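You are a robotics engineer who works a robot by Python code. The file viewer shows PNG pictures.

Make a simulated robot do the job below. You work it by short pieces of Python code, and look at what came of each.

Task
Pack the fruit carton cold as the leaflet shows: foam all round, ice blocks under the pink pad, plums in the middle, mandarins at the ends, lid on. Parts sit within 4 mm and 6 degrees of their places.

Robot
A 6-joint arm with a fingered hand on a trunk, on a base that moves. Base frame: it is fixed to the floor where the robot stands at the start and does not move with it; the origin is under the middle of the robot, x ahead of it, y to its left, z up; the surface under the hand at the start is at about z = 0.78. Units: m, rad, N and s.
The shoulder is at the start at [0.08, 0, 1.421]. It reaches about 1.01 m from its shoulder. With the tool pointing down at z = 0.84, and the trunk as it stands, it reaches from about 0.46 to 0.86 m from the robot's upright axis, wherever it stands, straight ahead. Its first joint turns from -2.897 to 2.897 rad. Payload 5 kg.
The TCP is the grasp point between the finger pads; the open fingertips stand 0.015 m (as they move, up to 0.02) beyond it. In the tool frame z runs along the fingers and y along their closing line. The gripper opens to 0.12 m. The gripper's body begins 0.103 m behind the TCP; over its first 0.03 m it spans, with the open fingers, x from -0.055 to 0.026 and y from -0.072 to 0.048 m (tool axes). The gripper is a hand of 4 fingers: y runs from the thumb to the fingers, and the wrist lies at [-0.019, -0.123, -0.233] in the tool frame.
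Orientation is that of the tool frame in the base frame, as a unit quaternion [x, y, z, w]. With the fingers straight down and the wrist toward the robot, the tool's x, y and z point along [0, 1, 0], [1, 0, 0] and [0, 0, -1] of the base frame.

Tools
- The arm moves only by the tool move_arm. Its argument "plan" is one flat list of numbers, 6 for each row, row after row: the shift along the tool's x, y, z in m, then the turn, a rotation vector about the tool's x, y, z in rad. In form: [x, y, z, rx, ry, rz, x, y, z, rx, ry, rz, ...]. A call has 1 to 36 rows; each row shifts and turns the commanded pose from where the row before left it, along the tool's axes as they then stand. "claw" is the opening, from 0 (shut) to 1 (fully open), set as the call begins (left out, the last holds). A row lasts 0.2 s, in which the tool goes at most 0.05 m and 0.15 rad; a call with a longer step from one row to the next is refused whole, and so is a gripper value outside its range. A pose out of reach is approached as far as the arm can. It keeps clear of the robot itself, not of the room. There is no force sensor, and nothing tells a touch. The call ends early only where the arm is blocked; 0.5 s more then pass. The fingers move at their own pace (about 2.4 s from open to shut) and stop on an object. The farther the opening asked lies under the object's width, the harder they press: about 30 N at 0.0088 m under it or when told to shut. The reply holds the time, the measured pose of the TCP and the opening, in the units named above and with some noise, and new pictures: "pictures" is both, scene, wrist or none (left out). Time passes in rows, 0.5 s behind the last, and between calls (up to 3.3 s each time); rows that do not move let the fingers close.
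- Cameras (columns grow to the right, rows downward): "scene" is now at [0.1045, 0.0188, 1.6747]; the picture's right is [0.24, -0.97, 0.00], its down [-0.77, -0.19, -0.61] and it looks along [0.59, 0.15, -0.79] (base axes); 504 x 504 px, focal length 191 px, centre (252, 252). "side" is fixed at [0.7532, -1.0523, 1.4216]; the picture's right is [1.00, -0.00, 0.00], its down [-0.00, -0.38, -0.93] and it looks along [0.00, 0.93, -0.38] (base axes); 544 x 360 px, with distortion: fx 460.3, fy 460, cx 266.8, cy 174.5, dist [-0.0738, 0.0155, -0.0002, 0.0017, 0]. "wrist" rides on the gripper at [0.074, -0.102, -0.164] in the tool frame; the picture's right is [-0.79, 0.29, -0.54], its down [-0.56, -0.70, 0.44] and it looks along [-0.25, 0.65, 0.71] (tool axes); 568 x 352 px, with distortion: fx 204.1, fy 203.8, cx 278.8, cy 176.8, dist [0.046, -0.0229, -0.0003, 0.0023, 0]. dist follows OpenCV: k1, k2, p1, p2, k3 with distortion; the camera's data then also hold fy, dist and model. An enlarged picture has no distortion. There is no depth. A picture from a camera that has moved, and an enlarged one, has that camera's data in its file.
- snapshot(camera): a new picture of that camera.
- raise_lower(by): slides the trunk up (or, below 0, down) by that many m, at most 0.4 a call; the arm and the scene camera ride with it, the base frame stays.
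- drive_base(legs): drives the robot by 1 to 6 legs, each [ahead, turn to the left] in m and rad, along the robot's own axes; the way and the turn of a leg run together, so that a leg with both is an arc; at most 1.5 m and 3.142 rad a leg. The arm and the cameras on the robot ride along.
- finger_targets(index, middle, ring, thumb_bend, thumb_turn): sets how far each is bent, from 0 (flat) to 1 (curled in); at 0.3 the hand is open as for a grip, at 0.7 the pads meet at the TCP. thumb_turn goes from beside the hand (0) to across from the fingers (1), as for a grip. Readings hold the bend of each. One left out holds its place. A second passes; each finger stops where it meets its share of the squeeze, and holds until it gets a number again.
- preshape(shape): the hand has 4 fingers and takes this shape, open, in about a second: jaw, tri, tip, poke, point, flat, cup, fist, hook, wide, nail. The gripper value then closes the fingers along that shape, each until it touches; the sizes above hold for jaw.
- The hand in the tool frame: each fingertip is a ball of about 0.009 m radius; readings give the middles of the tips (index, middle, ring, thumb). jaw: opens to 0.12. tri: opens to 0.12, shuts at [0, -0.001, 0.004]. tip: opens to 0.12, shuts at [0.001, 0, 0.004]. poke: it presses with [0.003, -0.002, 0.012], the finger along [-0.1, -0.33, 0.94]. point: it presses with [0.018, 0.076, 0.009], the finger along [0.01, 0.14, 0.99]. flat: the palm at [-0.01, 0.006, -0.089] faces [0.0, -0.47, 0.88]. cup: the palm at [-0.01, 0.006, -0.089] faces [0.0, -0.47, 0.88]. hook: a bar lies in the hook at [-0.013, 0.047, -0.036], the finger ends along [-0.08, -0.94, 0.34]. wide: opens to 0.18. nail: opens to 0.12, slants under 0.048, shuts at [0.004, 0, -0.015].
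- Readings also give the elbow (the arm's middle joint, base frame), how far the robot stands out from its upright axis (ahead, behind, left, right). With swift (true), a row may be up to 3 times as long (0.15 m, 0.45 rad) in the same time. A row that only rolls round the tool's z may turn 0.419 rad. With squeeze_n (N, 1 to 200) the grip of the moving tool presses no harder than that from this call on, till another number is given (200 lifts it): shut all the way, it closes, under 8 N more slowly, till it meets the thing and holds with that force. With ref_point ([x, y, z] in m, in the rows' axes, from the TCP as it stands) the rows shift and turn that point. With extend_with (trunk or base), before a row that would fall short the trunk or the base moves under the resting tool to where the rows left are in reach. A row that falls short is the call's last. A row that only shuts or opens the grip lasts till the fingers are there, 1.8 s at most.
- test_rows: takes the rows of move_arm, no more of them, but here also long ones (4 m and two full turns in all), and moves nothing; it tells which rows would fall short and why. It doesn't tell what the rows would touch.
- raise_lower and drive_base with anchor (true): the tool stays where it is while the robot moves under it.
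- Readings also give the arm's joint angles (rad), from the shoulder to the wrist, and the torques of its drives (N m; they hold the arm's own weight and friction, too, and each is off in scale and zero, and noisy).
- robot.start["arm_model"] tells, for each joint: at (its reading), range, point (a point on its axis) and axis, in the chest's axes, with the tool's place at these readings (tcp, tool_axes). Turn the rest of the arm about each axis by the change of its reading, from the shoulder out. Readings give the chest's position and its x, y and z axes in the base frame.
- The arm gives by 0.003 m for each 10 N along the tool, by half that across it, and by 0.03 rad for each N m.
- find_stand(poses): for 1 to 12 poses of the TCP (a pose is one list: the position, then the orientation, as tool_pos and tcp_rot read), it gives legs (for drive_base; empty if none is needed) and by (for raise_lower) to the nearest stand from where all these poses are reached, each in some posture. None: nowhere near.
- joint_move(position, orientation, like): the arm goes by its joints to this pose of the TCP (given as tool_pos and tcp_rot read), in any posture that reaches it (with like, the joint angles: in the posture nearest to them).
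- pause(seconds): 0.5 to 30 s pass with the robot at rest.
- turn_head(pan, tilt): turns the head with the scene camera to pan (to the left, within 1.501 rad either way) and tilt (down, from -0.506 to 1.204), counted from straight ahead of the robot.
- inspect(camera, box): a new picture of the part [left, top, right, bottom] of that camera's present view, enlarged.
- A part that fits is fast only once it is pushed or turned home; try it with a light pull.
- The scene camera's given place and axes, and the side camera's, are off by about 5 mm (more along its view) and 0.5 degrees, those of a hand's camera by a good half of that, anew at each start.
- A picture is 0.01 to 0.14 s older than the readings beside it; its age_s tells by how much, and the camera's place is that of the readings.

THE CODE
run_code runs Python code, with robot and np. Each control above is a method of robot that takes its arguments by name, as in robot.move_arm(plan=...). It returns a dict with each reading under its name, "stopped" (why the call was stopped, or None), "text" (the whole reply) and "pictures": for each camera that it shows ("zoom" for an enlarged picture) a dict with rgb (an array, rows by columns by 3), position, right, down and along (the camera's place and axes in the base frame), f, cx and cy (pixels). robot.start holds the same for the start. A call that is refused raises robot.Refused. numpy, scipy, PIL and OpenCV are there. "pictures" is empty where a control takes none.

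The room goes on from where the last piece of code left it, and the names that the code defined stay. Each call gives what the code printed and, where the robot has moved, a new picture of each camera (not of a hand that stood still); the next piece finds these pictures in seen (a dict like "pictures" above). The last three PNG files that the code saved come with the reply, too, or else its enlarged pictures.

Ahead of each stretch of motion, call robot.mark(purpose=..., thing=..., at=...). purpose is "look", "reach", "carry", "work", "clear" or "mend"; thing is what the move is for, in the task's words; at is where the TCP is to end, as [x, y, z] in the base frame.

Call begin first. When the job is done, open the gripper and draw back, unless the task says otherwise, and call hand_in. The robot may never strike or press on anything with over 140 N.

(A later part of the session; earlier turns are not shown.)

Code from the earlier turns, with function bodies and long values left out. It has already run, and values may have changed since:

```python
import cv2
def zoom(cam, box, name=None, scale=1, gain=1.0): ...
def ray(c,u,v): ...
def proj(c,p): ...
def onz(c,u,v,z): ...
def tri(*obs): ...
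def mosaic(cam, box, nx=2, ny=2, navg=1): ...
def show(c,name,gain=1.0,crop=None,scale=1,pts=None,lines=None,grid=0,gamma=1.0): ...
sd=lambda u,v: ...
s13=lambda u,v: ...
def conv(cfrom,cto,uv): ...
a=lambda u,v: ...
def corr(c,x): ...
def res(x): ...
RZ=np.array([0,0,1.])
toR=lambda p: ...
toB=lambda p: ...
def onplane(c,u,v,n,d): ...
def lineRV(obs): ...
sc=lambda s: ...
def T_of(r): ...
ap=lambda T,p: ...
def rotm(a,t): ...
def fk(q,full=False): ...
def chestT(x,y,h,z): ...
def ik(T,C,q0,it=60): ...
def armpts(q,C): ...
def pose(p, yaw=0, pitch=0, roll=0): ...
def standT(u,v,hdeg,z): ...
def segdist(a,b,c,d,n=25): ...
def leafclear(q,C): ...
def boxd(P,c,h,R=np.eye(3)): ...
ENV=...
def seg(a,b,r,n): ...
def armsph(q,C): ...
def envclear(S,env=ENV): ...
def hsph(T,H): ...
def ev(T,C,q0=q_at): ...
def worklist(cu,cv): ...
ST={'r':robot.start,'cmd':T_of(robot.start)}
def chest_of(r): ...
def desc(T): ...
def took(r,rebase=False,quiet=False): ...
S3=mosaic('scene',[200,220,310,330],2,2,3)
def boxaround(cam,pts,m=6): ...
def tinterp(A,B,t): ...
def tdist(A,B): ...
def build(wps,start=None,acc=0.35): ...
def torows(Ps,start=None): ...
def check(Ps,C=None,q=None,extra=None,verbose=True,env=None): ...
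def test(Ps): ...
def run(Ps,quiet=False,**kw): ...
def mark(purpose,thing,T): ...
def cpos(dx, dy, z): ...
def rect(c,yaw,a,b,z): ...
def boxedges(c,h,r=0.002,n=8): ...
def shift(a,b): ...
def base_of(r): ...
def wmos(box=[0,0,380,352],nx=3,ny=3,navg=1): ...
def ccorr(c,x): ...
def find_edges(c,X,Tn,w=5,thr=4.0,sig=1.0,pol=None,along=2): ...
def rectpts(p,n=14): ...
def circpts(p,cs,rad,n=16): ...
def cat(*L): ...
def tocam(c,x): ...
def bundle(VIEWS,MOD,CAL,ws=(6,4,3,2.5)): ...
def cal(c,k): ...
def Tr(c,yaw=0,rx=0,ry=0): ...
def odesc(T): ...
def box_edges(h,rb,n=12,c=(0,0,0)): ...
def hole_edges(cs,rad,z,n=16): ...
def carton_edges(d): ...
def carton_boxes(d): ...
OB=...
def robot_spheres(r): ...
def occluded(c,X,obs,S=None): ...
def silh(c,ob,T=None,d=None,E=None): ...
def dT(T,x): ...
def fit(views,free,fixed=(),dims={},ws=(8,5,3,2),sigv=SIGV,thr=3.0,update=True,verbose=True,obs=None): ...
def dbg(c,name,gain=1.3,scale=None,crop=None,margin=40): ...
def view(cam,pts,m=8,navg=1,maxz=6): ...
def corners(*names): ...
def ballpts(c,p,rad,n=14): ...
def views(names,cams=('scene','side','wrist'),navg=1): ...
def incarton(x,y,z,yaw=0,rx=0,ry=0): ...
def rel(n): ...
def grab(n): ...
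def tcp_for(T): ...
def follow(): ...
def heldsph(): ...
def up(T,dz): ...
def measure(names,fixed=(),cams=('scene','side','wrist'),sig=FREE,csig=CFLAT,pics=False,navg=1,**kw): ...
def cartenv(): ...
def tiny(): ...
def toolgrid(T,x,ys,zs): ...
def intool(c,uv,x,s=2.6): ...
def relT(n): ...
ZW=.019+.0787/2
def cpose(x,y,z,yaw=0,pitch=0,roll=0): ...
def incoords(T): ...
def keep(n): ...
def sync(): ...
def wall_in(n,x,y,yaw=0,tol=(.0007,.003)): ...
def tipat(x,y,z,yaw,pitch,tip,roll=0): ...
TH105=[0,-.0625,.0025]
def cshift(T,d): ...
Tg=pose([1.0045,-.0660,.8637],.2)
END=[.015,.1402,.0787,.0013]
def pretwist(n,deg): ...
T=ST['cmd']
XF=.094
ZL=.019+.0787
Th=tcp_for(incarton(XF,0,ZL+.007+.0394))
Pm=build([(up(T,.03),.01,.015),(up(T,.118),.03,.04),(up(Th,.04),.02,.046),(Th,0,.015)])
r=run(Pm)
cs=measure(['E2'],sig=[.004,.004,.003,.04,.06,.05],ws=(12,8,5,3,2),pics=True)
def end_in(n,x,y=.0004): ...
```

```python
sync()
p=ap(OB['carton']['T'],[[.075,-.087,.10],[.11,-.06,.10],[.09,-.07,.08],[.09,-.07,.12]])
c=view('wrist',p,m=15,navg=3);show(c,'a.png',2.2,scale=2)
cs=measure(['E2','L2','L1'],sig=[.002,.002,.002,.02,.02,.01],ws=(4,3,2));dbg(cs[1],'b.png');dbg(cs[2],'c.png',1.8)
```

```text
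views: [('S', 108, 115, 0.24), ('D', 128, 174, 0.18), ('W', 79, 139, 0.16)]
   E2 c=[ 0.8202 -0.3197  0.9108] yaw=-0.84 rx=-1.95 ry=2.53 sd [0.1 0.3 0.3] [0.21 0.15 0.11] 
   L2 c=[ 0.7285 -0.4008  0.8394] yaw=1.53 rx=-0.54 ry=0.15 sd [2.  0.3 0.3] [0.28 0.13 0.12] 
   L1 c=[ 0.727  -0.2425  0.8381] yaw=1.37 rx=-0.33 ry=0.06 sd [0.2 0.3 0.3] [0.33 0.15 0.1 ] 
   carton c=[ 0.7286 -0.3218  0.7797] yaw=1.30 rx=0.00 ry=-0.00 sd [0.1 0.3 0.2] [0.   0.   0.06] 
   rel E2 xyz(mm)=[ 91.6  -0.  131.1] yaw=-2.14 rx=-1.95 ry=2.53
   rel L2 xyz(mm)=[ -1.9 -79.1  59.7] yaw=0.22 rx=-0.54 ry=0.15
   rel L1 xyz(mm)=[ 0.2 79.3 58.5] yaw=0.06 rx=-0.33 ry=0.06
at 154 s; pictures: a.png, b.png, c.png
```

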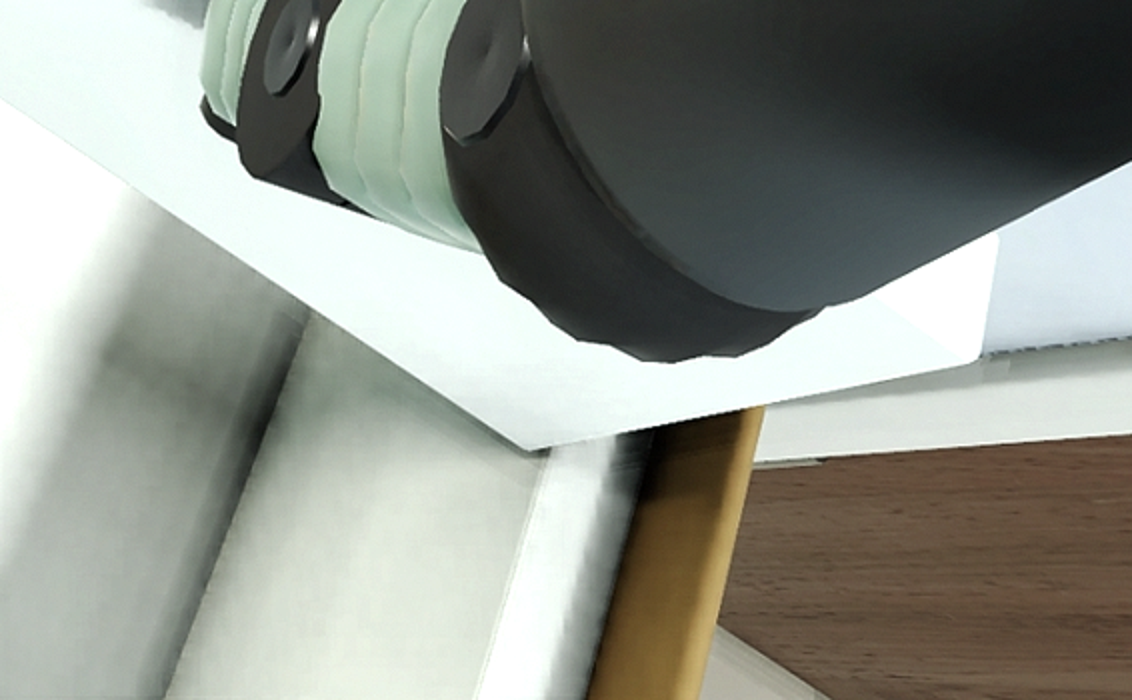

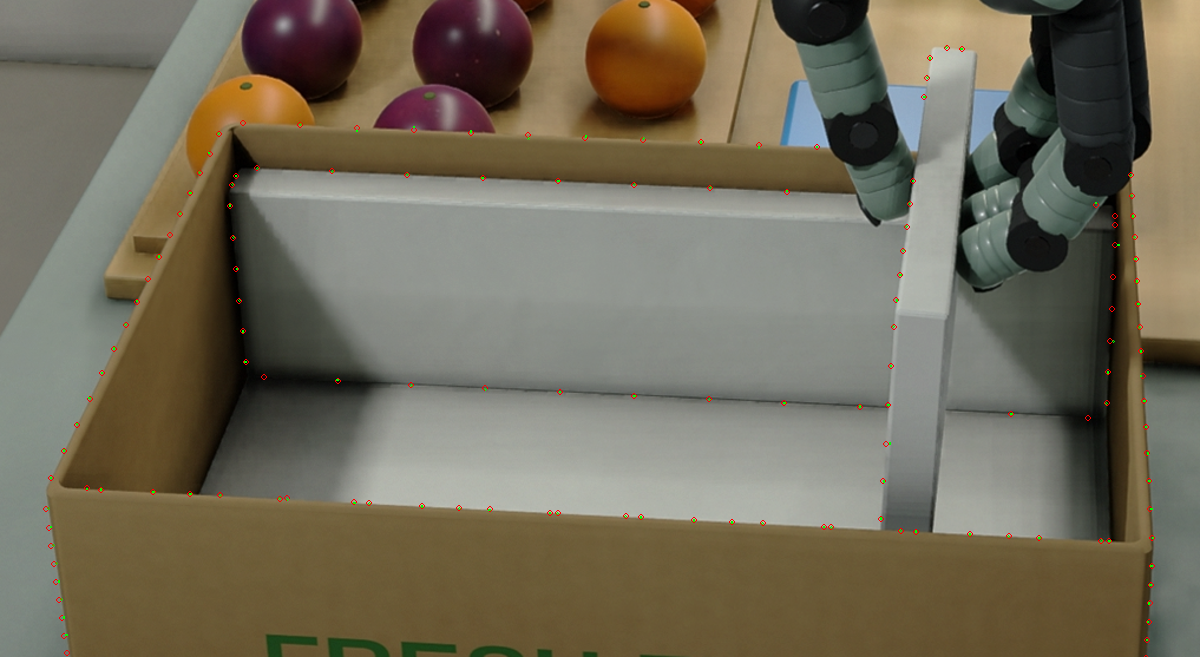

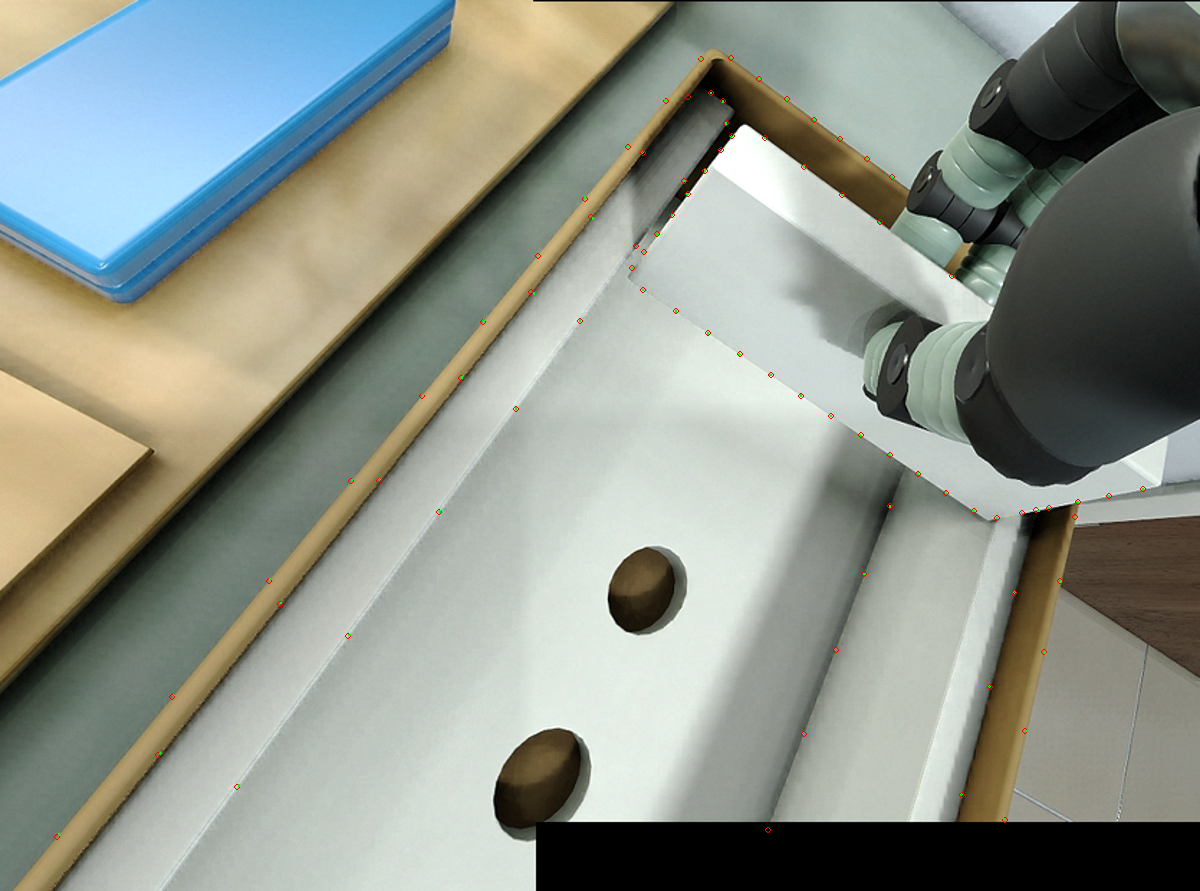

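```python
keep('L1');keep('L2');grab('E2')
r=run(build([(tcp_for(incarton(.0925,.0009,.129,-1,-.8,1.2)),.002,.004),(tcp_for(incarton(.0925,.0009,.11,-1,-.6,1.2)),0,.008)]));follow()
cs=measure(['E2'],sig=[.002,.002,.003,.03,.03,.02],ws=(6,3,2));grab('E2');tiny()
```

```text
t=155.3 stop=None uvz=[ 0.8216 -0.3122  0.9223] yaw=4.71 pitch=0.98 roll=0.64 err=[-0.8 -0.9  0.6] w=0.0125 q=[0.602, 0.553, 0.0, 1.375, 0.398, -1.433, -0.648] trunk=1.4013
  views: [('S', 87, 98, 0.27), ('D', 76, 120, 0.28), ('W', 41, 74, 0.07)]
   E2 c=[ 0.8204 -0.3182  0.8899] yaw=0.44 rx=-0.00 ry=1.78 sd [0.2 0.4 0.4] [0.36 0.19 0.14] 
   carton c=[ 0.7285 -0.3218  0.7798] yaw=1.34 rx=0.00 ry=-0.00 sd [0.1 0.3 0.2] [0.   0.   0.06] 
   rel E2 xyz(mm)=[ 91.9   1.4 110.2] yaw=-0.90 rx=-0.00 ry=1.78
at 155 s; pictures: scene, wrist, side, z.png
```

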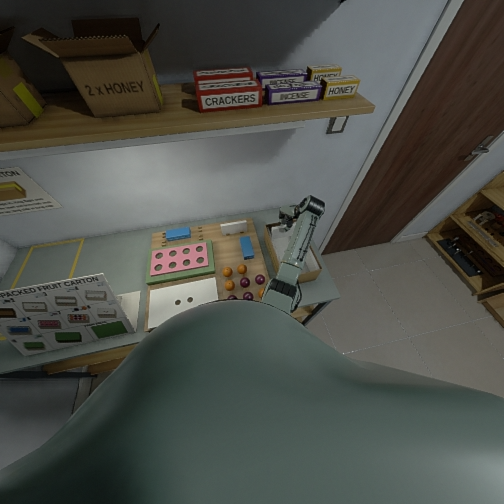

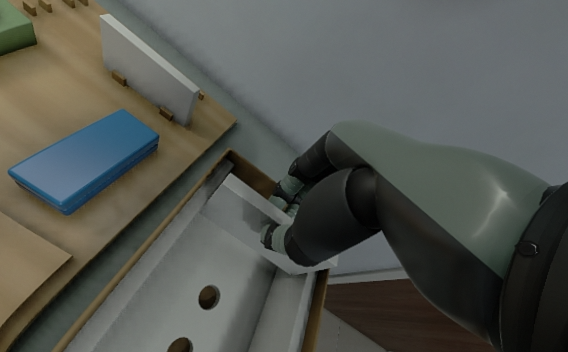

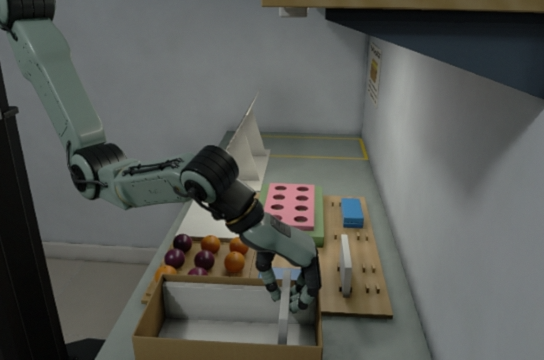

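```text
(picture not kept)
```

```python
r=run(build([(tcp_for(incarton(.0925,.0005,ZW+.012)),.005,.018),(tcp_for(incarton(.0925,.0005,ZW-.0003)),0,.005)]));follow()
cs=measure(['E2'],sig=[.002,.002,.003,.02,.03,.02],ws=(6,3,2));M=relT('E2')
if M[2,3]<ZW+.002 and M[2,2]>np.cos(.04):
    T=ST['cmd'];mark('clear','end foam wall',up(T,.046))
    r=run([T]*2+build([(up(T,.015),.004,.007),(up(T,.046),0,.02)]),claw=0.19)
    cs=measure(['E2'],sig=[.003,.002,.001,.01,.03,.03],ws=(6,3,2));sync();cartenv();M=relT('E2')
    x0=M[0,3]-.0075-.0102-.005;y0=M[1,3]
    Ta=tipat(x0,y0,.125,0,-21,TH105);Tb=tipat(x0,y0,.0345,0,-21,TH105);Tc=tipat(.137-.0102+.002,y0,.0335,0,-21,TH105)
    P1=build([(Ta,0,.02)]);P1+=[Ta]*max(0,7-len(P1));P2=build([(up(Tb,.015),.005,.025),(Tb,0,.008)],start=Ta);check(P1+P2+[Tc])
    mark('work','end foam wall',Tc)
    r=run(P1+P2,claw=0.875);print(ap(np.linalg.inv(OB['carton']['T'])@T_of(r),r['fingertips'])[3])
    cs=measure(['E2'],sig=[.003,.002,.001,.01,.03,.03],ws=(6,3,2));dbg(cs[1],'b.png',margin=100)
```

```text
t=156.8 stop=None uvz=[ 0.8227 -0.3126  0.8695] yaw=5.27 pitch=-0.81 roll=0.49 err=[ 0.8 -0.3 -0.1] w=0.0125 q=[0.614, 0.518, 0.0, 1.271, 0.44, -1.292, -0.728] trunk=1.4013
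  views: [('S', 80, 93, 0.33), ('D', 70, 113, 0.25), ('W', 43, 81, 0.15)]
   E2 c=[ 0.8218 -0.3192  0.8385] yaw=1.10 rx=-0.06 ry=-0.47 sd [0.2 0.5 0.5] [0.39 0.26 0.18] 
   carton c=[ 0.7285 -0.3217  0.7797] yaw=1.38 rx=0.00 ry=-0.00 sd [0.1 0.3 0.2] [0.   0.   0.06] 
   rel E2 xyz(mm)=[93.3  0.3 58.8] yaw=-0.28 rx=-0.06 ry=-0.47
t=159.5 stop=None uvz=[ 0.8227 -0.3107  0.9143] yaw=5.27 pitch=-0.89 roll=0.57 err=[ 0.8  1.6 -1.3] w=0.0218 q=[0.613, 0.538, 0.0, 1.37, 0.428, -1.398, -0.675] trunk=1.4013
  views: [('S', 83, 89, 0.28), ('D', 74, 116, 0.32), ('W', 40, 75, 0.15)]
   E2 c=[ 0.8221 -0.3194  0.8384] yaw=1.08 rx=-0.32 ry=-1.22 sd [0.2 0.5 0.4] [0.39 0.27 0.2 ] 
   carton c=[ 0.7286 -0.3216  0.7796] yaw=1.36 rx=0.00 ry=-0.00 sd [0.1 0.3 0.2] [0.   0.   0.06] 
   rel E2 xyz(mm)=[93.5 -0.1 58.8] yaw=-0.29 rx=-0.32 ry=-1.22
rows=14 ikerr=0.0000 elbow=[0.91,1.42] wrist=-1.38 j7=[-1.02,-0.69] sh=0.41 {'cw1': 0.023, 'cw2': 0.049, 'cw3': 0.041}
t=162.5 stop=None uvz=[ 0.8571 -0.3199  0.8388] yaw=1.32 pitch=-20.87 roll=-0.04 err=[ 0.3 -1.3 -0. ] w=0.1053 q=[0.651, 0.422, 0.0, 1.169, 0.778, -0.871, -0.976] trunk=1.4014
[ 0.0707 -0.0005  0.0338]
  views: [('S', 91, 95, 0.32), ('D', 53, 94, 0.22), ('W', 32, 65, 0.16)]
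   E2 c=[ 0.8211 -0.3198  0.8381] yaw=1.03 rx=-0.08 ry=0.04 sd [0.3 0.9 0.4] [0.36 0.36 0.28] 
   carton c=[ 0.7285 -0.3217  0.7796] yaw=1.33 rx=0.00 ry=-0.00 sd [0.1 0.3 0.2] [0.   0.   0.06] 
   rel E2 xyz(mm)=[92.6 -0.2 58.5] yaw=-0.30 rx=-0.08 ry=0.04
at 162 s; pictures: scene, wrist, side, b.png
```

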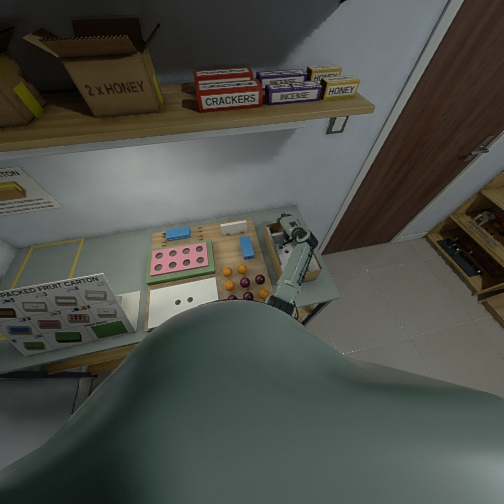

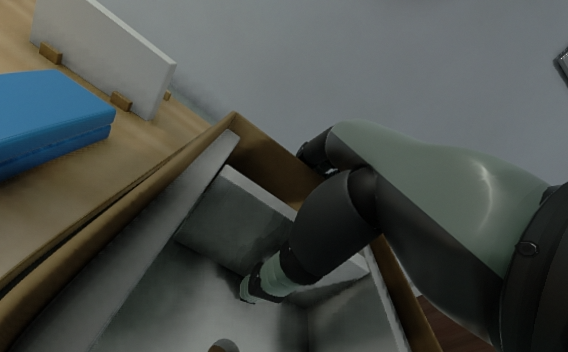

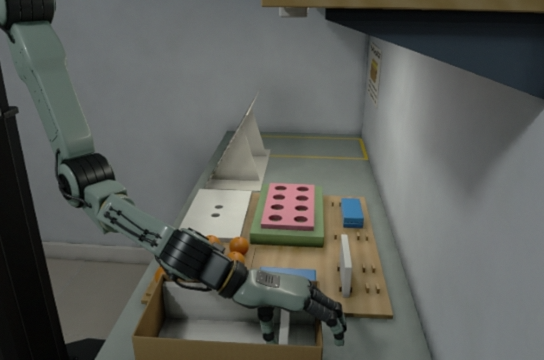

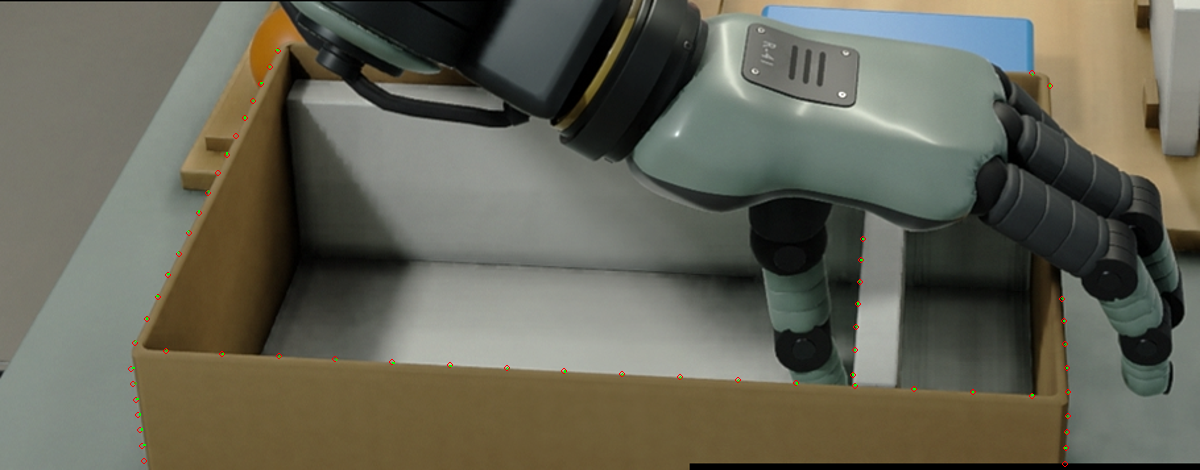

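```python
Tc=tipat(.137-.0102+.0015,y0+.0005,.0338,0,-21,TH105)
r=run(build([(Tc,0,.007)]));print(ap(np.linalg.inv(OB['carton']['T'])@T_of(r),r['fingertips'])[3])
OB['E2']['T']=incarton(.1445,0,ZW)
cs=measure(['E2'],sig=[.004,.002,.001,.01,.05,.04],csig=[.006,.004,.0004,1e-5,1e-5,.03],ws=(12,6,3,2));dbg(cs[1],'b.png',margin=100);dbg(cs[2],'c.png',1.8)
```

```text
t=164.7 stop=None uvz=[ 0.9136 -0.3165  0.8398] yaw=1.32 pitch=-20.87 roll=-0.04 err=[-0.6  0.5  1.6] w=0.1053 q=[0.588, 0.569, 0.0, 0.923, 0.805, -0.757, -1.011] trunk=1.4013
[0.1273 0.0018 0.0348]
  views: [('S', 96, 97, 0.3), ('D', 54, 98, 0.18), ('W', 33, 70, 0.12)]
   E2 c=[ 0.8727 -0.3173  0.8383] yaw=1.20 rx=-0.06 ry=-0.39 sd [0.2 0.6 0.4] [0.31 0.28 0.24] 
   carton c=[ 0.7286 -0.3218  0.7796] yaw=1.28 rx=0.00 ry=-0.00 sd [0.1 0.3 0.2] [0.   0.   0.07] 
   rel E2 xyz(mm)=[144.2   1.2  58.7] yaw=-0.09 rx=-0.06 ry=-0.39
at 165 s; pictures: scene, wrist, side, b.png, c.png
```

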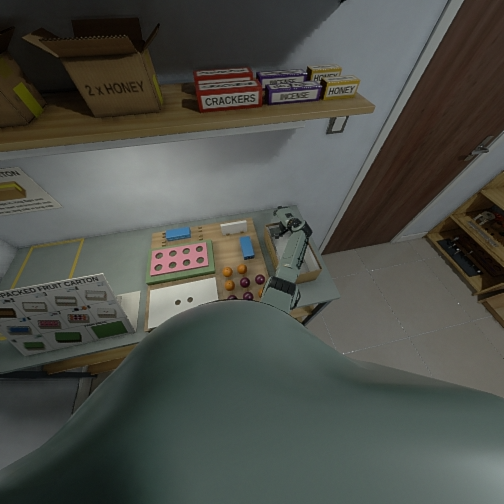

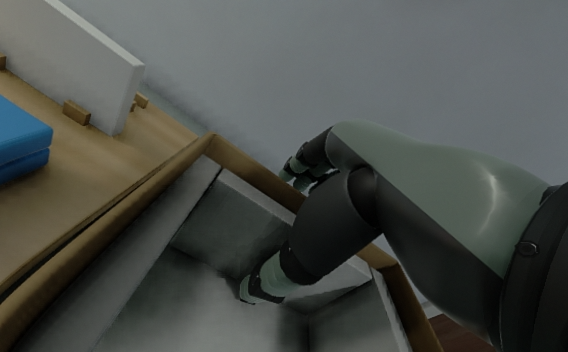

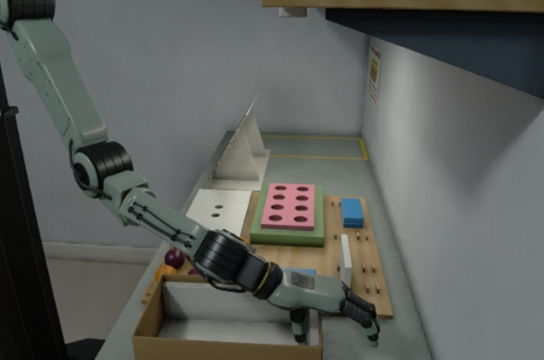

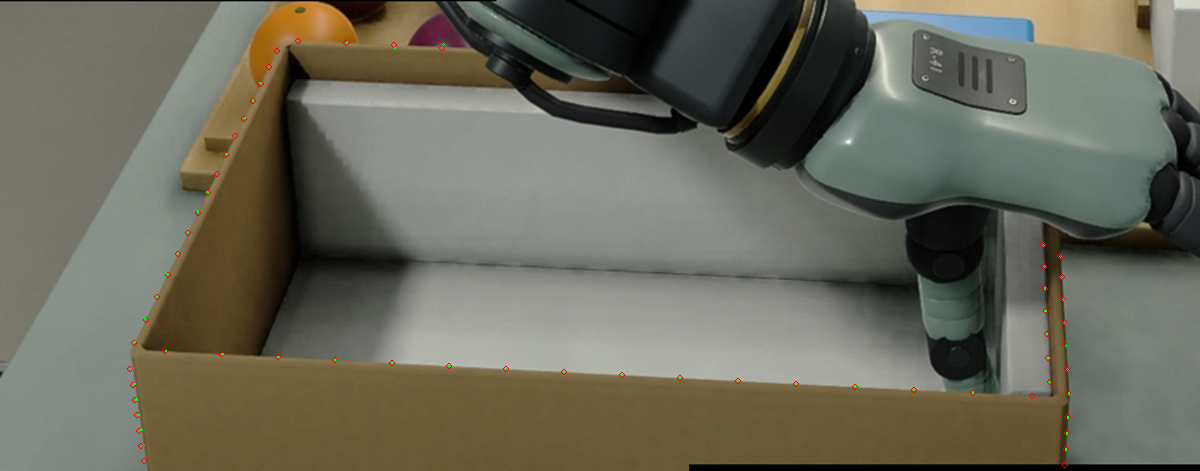

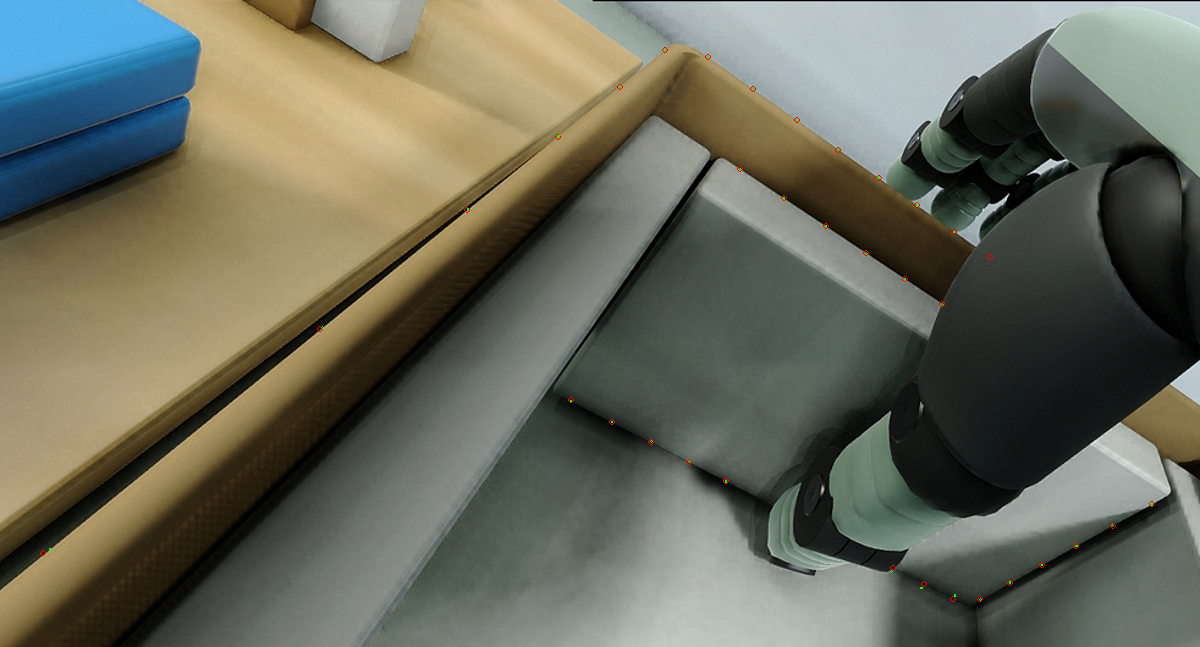

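```python
keep('E2');sync();cartenv();del ENV['E1']
T=ST['cmd'];Tg=pose([.9445,-.0675,.8637],.2)
Pm=build([(cshift(T,[-.012,0,.003]),.005,.012),(cshift(T,[-.02,0,.118]),.04,.035),(up(Tg,.075),.05,.046),(Tg,0,.018)]);check(Pm);test(Pm)
mark('reach','second end foam wall',Tg)
r=run(Pm,claw=0.32);print(r['fingertips'],toR(ap(T_of(r),r['fingertips']))[[0,3]])
cs=measure(['E2','L1','L2'],cams=('scene','side'),sig=[.002,.002,.001,.02,.02,.02],ws=(6,3,2));[keep(n) for n in('E2','L1','L2')]
r=run([Tg],claw=0.085);print(r['fingertips'])
pretwist('E1',-3.5);grab('E1');T=ST['cmd'];XN=-.1085
Th=tcp_for(incarton(XN,.0005,ZL+.008+.0394));print(desc(Th))
Pm=build([(up(T,.03),.01,.015),(up(T,.118),.04,.04),(pose([.70,-.30,.985],3),.06,.046),(up(Th,.03),.02,.04),(Th,0,.015)])
check(Pm,extra=heldsph());test(Pm)
mark('carry','second end foam wall',tcp_for(incarton(XN,0,ZW)))
r=run(Pm);follow();print(r['fingertips']);sync()
cs=measure(['E1'],sig=[.004,.004,.003,.04,.06,.05],ws=(12,8,5,3,2));grab('E1');dbg(cs[1],'b.png');dbg(cs[2],'c.png',1.5)
```

```text
rows=14 ikerr=0.0000 elbow=[0.98,1.44] wrist=-1.26 j7=[-1.00,-0.14] sh=0.50 {'cw1': 0.024, 'cw2': 0.051, 'cw3': 0.043}
test: every row is in reach
fingertips at the last pose, as now bent (base frame): [[0.995, -0.159, 0.86], [0.993, -0.18, 0.86], [0.992, -0.202, 0.864], [0.871, -0.154, 0.862]]
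t=168.0 stop=None uvz=[ 0.9451 -0.0661  0.864 ] yaw=0.01 pitch=-0.18 roll=-0.32 err=[0.6 1.4 0.3] w=0.0379 q=[0.117, 0.574, 0.0, 1.162, 0.084, -1.094, -0.145] trunk=1.4013
[[0.0078, 0.0277, 0.0053], [-0.0139, 0.0271, 0.0041], [-0.0361, 0.0293, 0.001], [0.0, -0.029, 0.0037]] [[ 0.9728 -0.0583  0.8587]
 [ 0.9161 -0.0661  0.8602]]
  views: [('S', 184, 198, 0.21), ('D', 127, 173, 0.14)]
   E2 c=[ 0.8724 -0.3175  0.8384] yaw=1.45 rx=-0.28 ry=-0.47 sd [0.3 0.4 0.4] [0.4  0.42 0.19] 
   L1 c=[ 0.727  -0.2422  0.838 ] yaw=1.45 rx=-0.60 ry=0.07 sd [0.2 0.3 0.3] [0.31 0.12 0.13] 
   L2 c=[ 0.7286 -0.4007  0.8394] yaw=1.44 rx=-0.42 ry=0.10 sd [0.6 0.3 0.3] [0.25 0.11 0.09] 
   carton c=[ 0.7285 -0.3219  0.7797] yaw=1.32 rx=0.00 ry=-0.00 sd [0.1 0.3 0.2] [0.   0.   0.05] 
   rel E2 xyz(mm)=[144.    1.   58.7] yaw=0.12 rx=-0.28 ry=-0.47
   rel L1 xyz(mm)=[ 0.3 79.6 58.3] yaw=0.13 rx=-0.60 ry=0.07
   rel L2 xyz(mm)=[ -1.8 -78.9  59.7] yaw=0.12 rx=-0.42 ry=0.10
t=169.5 stop=None uvz=[ 0.9451 -0.0661  0.864 ] yaw=0.09 pitch=-0.18 roll=-0.32 err=[0.6 1.4 0.3] w=0.0129 q=[0.119, 0.572, 0.0, 1.162, 0.086, -1.094, -0.148] trunk=1.4013
[[0.0077, 0.0138, 0.0036], [-0.014, 0.0151, 0.0042], [-0.0356, 0.0141, 0.0012], [-0.0009, -0.0142, 0.0034]]
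uvz=[ 0.619  -0.3193  0.9574] yaw=4.86 pitch=0.43 roll=0.21
rows=16 ikerr=0.0000 elbow=[1.19,2.00] wrist=-1.85 j7=[-0.75,-0.13] sh=0.25 {'table': 0.02, 'parts': -0.025, 'cw0': 0.034, 'cw1': 0.02, 'cw2': 0.015, 'cw3': 0.014}
test: every row is in reach
fingertips at the last pose, as now bent (base frame): [[0.599, -0.37, 0.954], [0.6, -0.392, 0.954], [0.599, -0.413, 0.957], [0.571, -0.378, 0.956]]
t=173.2 stop=None uvz=[ 0.6199 -0.3187  0.9589] yaw=4.47 pitch=0.24 roll=0.08 err=[0.9 0.5 1.5] w=0.0129 q=[0.892, 0.253, 0.0, 1.972, 0.538, -1.798, -0.742] trunk=1.4013
[[0.0079, 0.0152, 0.0041], [-0.0152, 0.015, 0.0035], [-0.0361, 0.0135, -0.0005], [-0.0002, -0.0143, 0.0034]]
  views: [('S', 105, 110, 0.21), ('D', 96, 137, 0.21), ('W', 111, 117, 0.3)]
   E1 c=[ 0.6197 -0.3248  0.9264] yaw=1.23 rx=-0.55 ry=-0.35 sd [0.1 0.3 0.3] [0.21 0.13 0.1 ] 
   carton c=[ 0.7286 -0.3217  0.7796] yaw=1.45 rx=0.00 ry=-0.00 sd [0.1 0.3 0.2] [0.   0.   0.05] 
   rel E1 xyz(mm)=[-109.    -0.3  146.8] yaw=-0.22 rx=-0.55 ry=-0.35
at 173 s; pictures: scene, wrist, side, b.png, c.png
```

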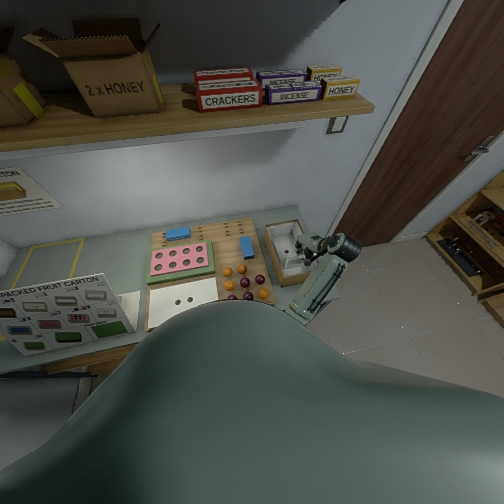

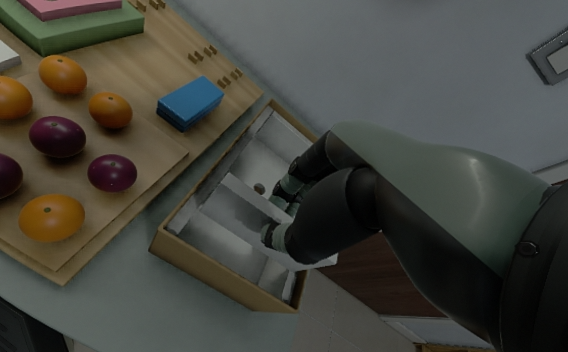

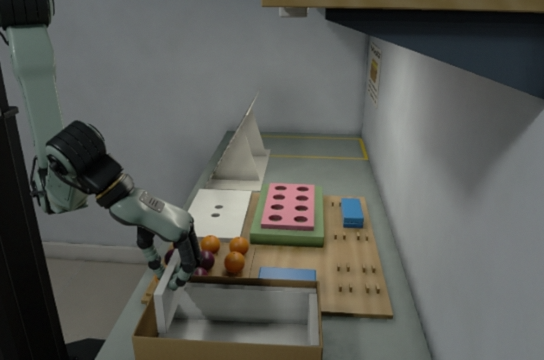

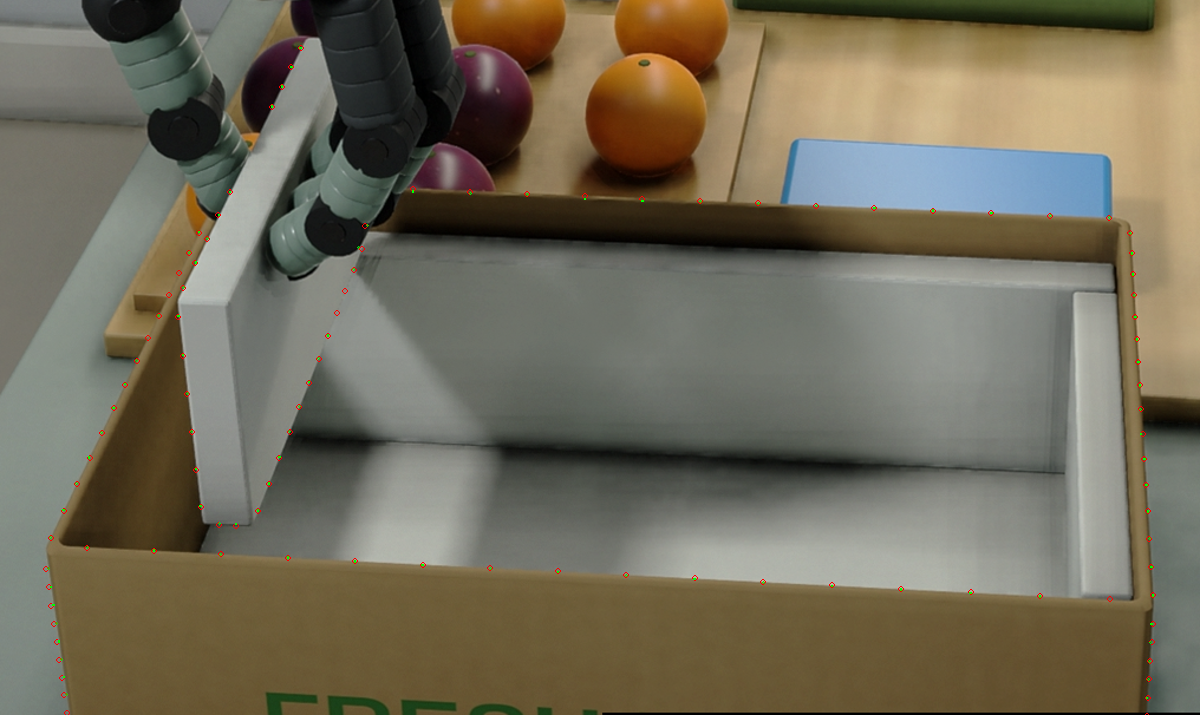

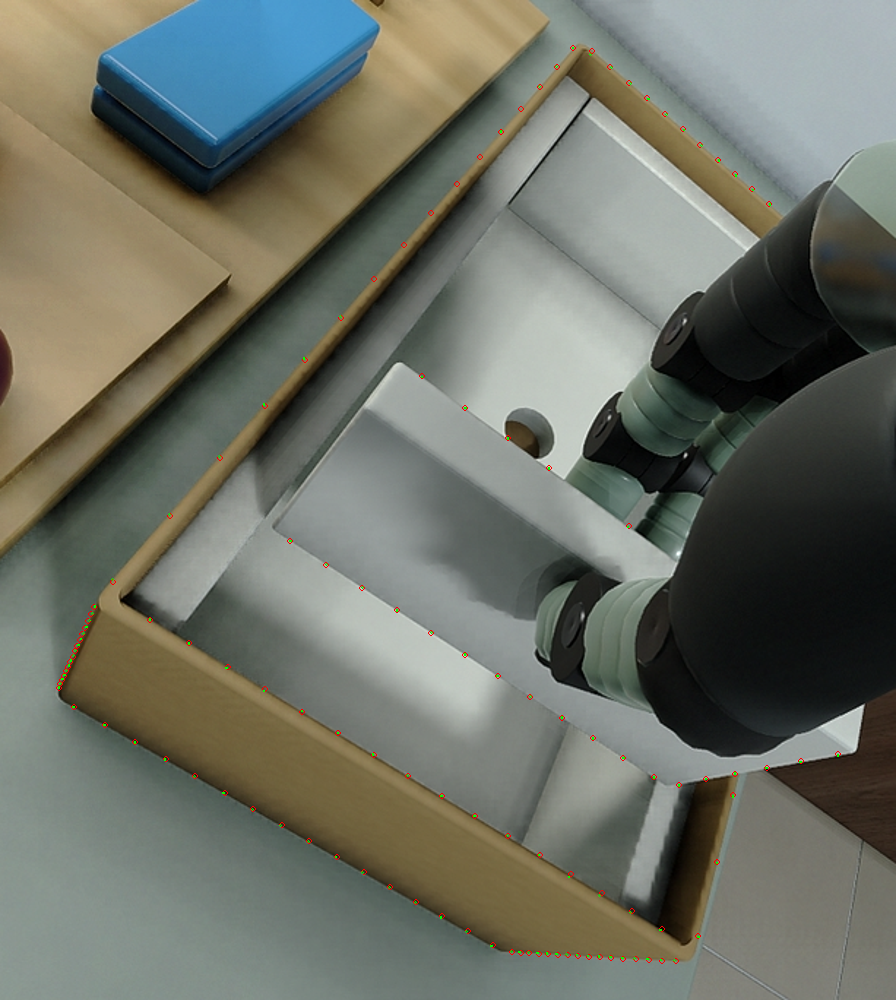

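```python
end_in('E1',XN,.0006)
```

```text
t=174.4 stop=None uvz=[ 0.6193 -0.3195  0.9415] yaw=4.96 pitch=0.65 roll=0.81 err=[-0.3 -0.8  0.8] w=0.0115 q=[0.892, 0.241, 0.0, 1.936, 0.538, -1.77, -0.768] trunk=1.4013
  views: [('S', 109, 112, 0.2), ('D', 87, 131, 0.18), ('W', 114, 116, 0.3)]
   E1 c=[ 0.6192 -0.3237  0.9086] yaw=2.64 rx=1.00 ry=0.22 sd [0.1 0.4 0.3] [0.24 0.12 0.1 ] 
   carton c=[ 0.7287 -0.3219  0.7797] yaw=1.42 rx=0.00 ry=-0.00 sd [0.1 0.3 0.2] [0.   0.   0.05] 
   rel E1 xyz(mm)=[-109.5    0.9  128.9] yaw=1.21 rx=1.00 ry=0.22
t=176.2 stop=None uvz=[ 0.6207 -0.3171  0.8711] yaw=3.49 pitch=0.65 roll=-0.01 err=[0.1 1.2 1.8] w=0.013 q=[0.883, 0.161, 0.0, 1.82, 0.506, -1.576, -0.848] trunk=1.4013
  views: [('S', 95, 96, 0.16), ('D', 70, 114, 0.23), ('W', 103, 105, 0.27)]
   E1 c=[ 0.6195 -0.3232  0.8385] yaw=0.69 rx=0.09 ry=1.21 sd [0.3 0.6 0.4] [0.51 0.36 0.22] 
   carton c=[ 0.7286 -0.3219  0.7797] yaw=1.39 rx=0.00 ry=-0.00 sd [0.1 0.3 0.2] [0.   0.   0.05] 
   rel E1 xyz(mm)=[-109.1    1.3   58.7] yaw=-0.70 rx=0.09 ry=1.21
at 176 s; pictures: scene, wrist, side, c.png, b.png
```

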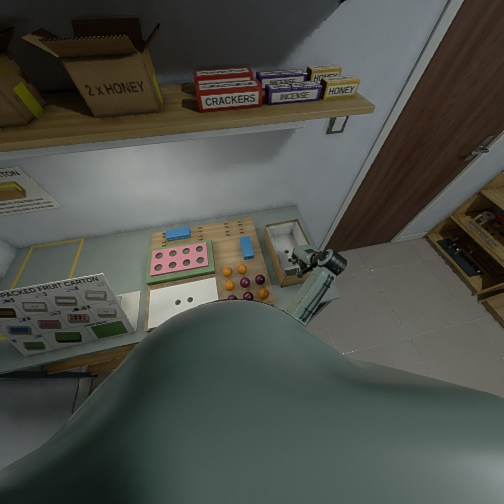

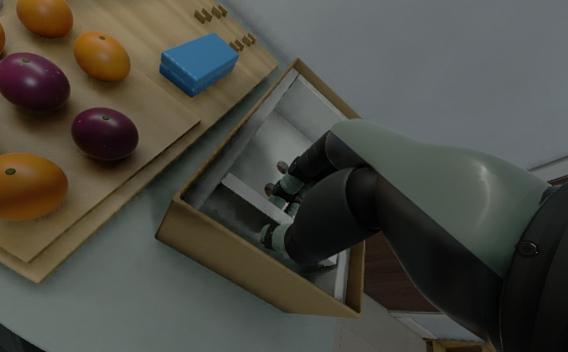

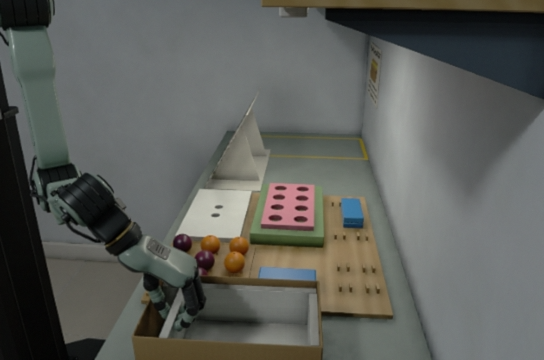

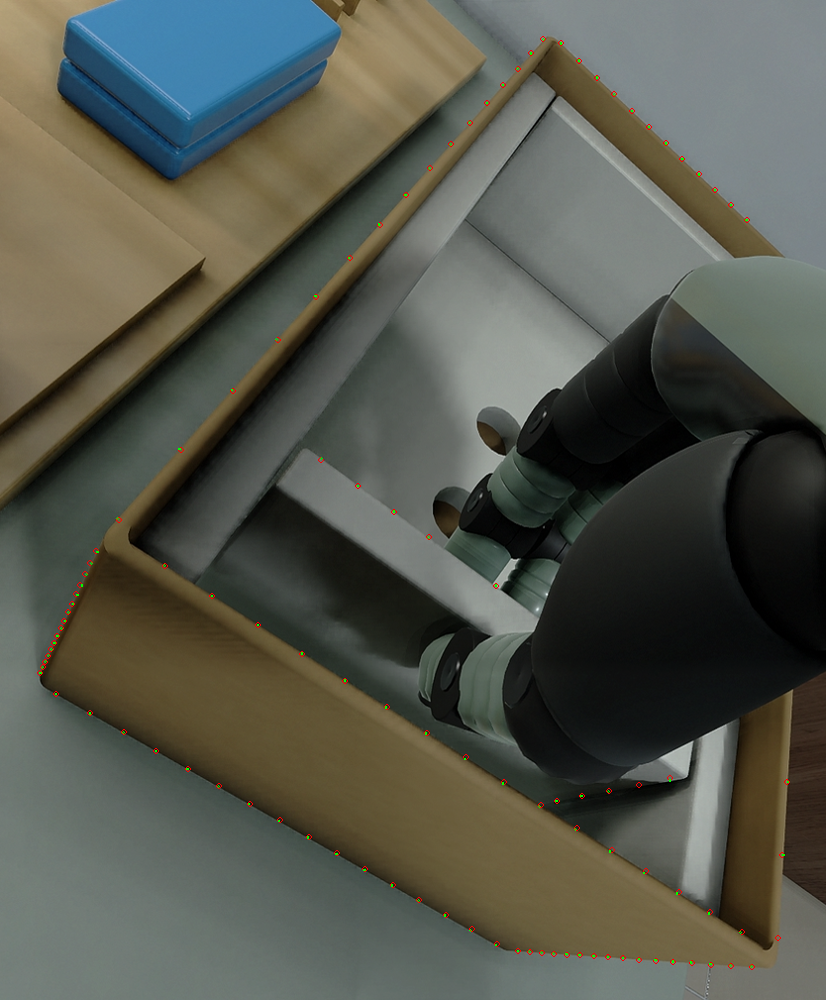

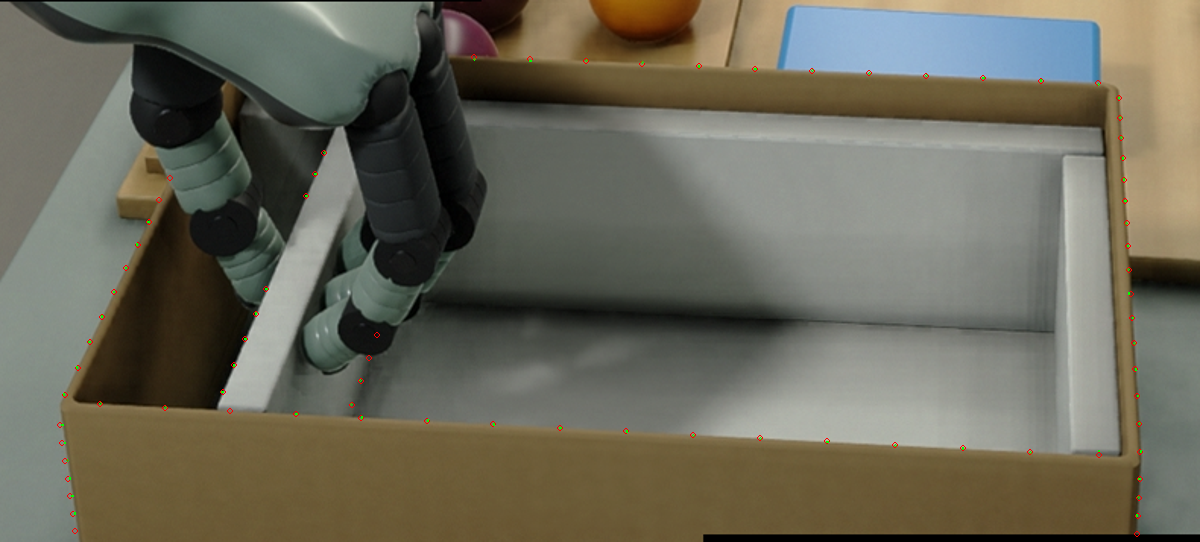

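```python
T=ST['cmd'];mark('clear','second end foam wall',up(T,.046))
r=run([T]*2+build([(up(T,.015),.004,.007),(up(T,.046),0,.02)]),claw=0.19)
cs=measure(['E1'],sig=[.003,.002,.001,.01,.03,.03],ws=(6,3,2));sync();cartenv();M=relT('E1')
Ts=cpose(-.1445,.013,.040,0);Ta=cpose(-.1445,.013,.137,0)
P1=build([(Ta,0,.012)]);P1+=[Ta]*max(0,7-len(P1));P2=build([(up(Ts,.015),.005,.025),(Ts,0,.008)],start=Ta);check(P1+P2);test(P1+P2)
if M[2,2]>np.cos(.05) and M[0,3]<-.106:
    mark('work','second end foam wall',Ts)
    r=run(P1+P2,claw=0.81);print(ap(np.linalg.inv(OB['carton']['T'])@T_of(r),r['fingertips']))
    r=run([Ts],claw=0.125);print(r['fingertips'])
    OB['E1']['T']=incarton(-.1445,.001,ZW)
    cs=measure(['E1'],sig=[.004,.002,.001,.01,.05,.04],csig=[.006,.004,.0004,1e-5,1e-5,.03],ws=(12,6,3,2));dbg(cs[1],'b.png',margin=100)
```

```text
t=179.0 stop=None uvz=[ 0.6212 -0.3184  0.9171] yaw=3.49 pitch=0.48 roll=-0.17 err=[ 0.6 -0.   1.8] w=0.0205 q=[0.881, 0.199, 0.0, 1.915, 0.51, -1.689, -0.784] trunk=1.4013
  views: [('S', 94, 94, 0.18), ('D', 75, 123, 0.2), ('W', 116, 119, 0.28)]
   E1 c=[ 0.6203 -0.3236  0.838 ] yaw=0.35 rx=0.02 ry=-0.15 sd [0.1 0.5 0.3] [0.28 0.17 0.13] 
   carton c=[ 0.7286 -0.3218  0.7796] yaw=1.40 rx=0.00 ry=0.00 sd [0.1 0.3 0.2] [0.   0.   0.05] 
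   rel E1 xyz(mm)=[-108.3    0.9   58.4] yaw=-1.05 rx=0.02 ry=-0.15
rows=13 ikerr=0.0000 elbow=[1.79,2.00] wrist=-1.71 j7=[-0.93,-0.79] sh=0.05 {'cw0': 0.012, 'cw2': 0.05, 'cw3': 0.054}
test: every row is in reach
fingertips at the last pose, as now bent (base frame): [[0.571, -0.361, 0.816], [0.569, -0.383, 0.816], [0.569, -0.404, 0.82], [0.53, -0.366, 0.817]]
t=182.0 stop=None uvz=[ 0.5859 -0.3119  0.8202] yaw=1.30 pitch=0.07 roll=-0.41 err=[2.1 0.4 0.6] w=0.0992 q=[0.942, 0.054, 0.0, 1.799, 0.524, -1.468, -0.93] trunk=1.4013
[[-0.0851  0.0213  0.0353]
 [-0.0852 -0.0004  0.0348]
 [-0.0851 -0.0218  0.0405]
 [-0.2007  0.0125  0.0366]]
t=184.1 stop=None uvz=[ 0.5854 -0.312   0.8203] yaw=1.30 pitch=-0.01 roll=-0.32 err=[1.6 0.4 0.7] w=0.0157 q=[0.942, 0.054, 0.0, 1.799, 0.524, -1.468, -0.932] trunk=1.4013
[[0.0086, 0.0169, 0.0054], [-0.0134, 0.0182, 0.0037], [-0.0348, 0.0176, 0.0005], [0.0004, -0.0196, 0.0038]]
  views: [('S', 92, 95, 0.13), ('D', 66, 108, 0.19), ('W', 78, 83, 0.18)]
   E1 c=[ 0.5851 -0.3258  0.8381] yaw=1.45 rx=0.07 ry=0.38 sd [1.6 0.9 0.7] [0.52 2.61 0.43] 
   carton c=[ 0.73   -0.3215  0.7794] yaw=1.35 rx=0.00 ry=0.00 sd [0.1 0.3 0.2] [0.   0.   0.05] 
   rel E1 xyz(mm)=[-144.9   -0.9   58.7] yaw=0.10 rx=0.07 ry=0.38
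at 184 s; pictures: scene, wrist, side, b.png
```

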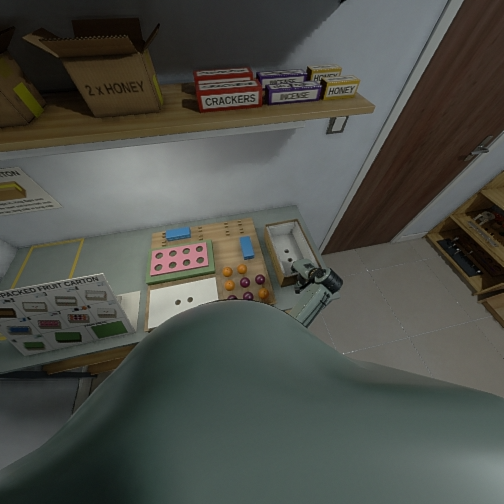

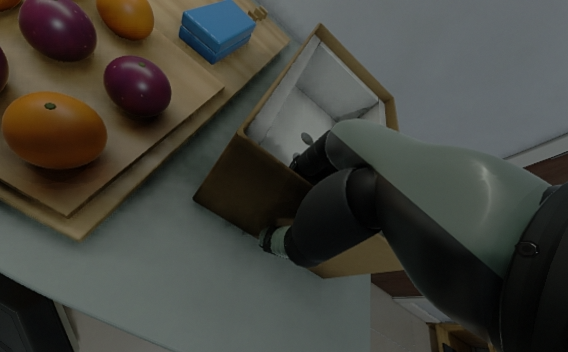

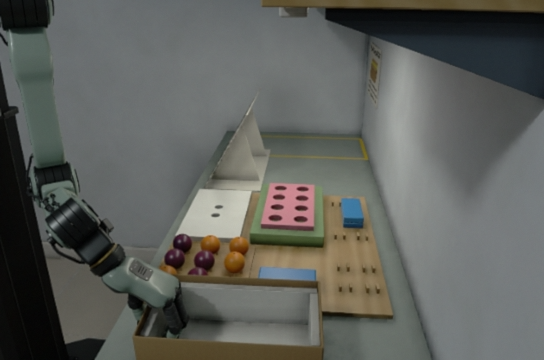

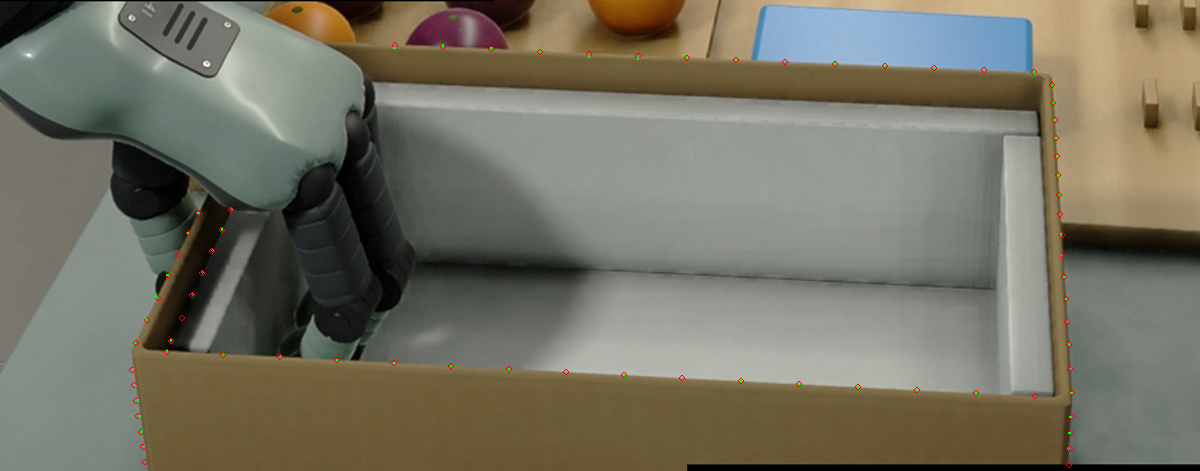

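```python
s15=sc(1.5)
src=np.float32([s15(163,394),s15(1378,665),s15(1186,1416),s15(112,1118)])
Wd,Hd=4220,3000
H=cv2.getPerspectiveTransform(src,np.float32([[0,0],[Wd,0],[Wd,Hd],[0,Hd]]))
LF=cv2.warpPerspective(S3['rgb'],H,(Wd,Hd),flags=cv2.INTER_CUBIC)
show({'rgb':LF},'a.png',2.1,crop=[130,1300,2100,2050],scale=0.9,grid=100)
```

```text
at 184 s; pictures: a.png
```

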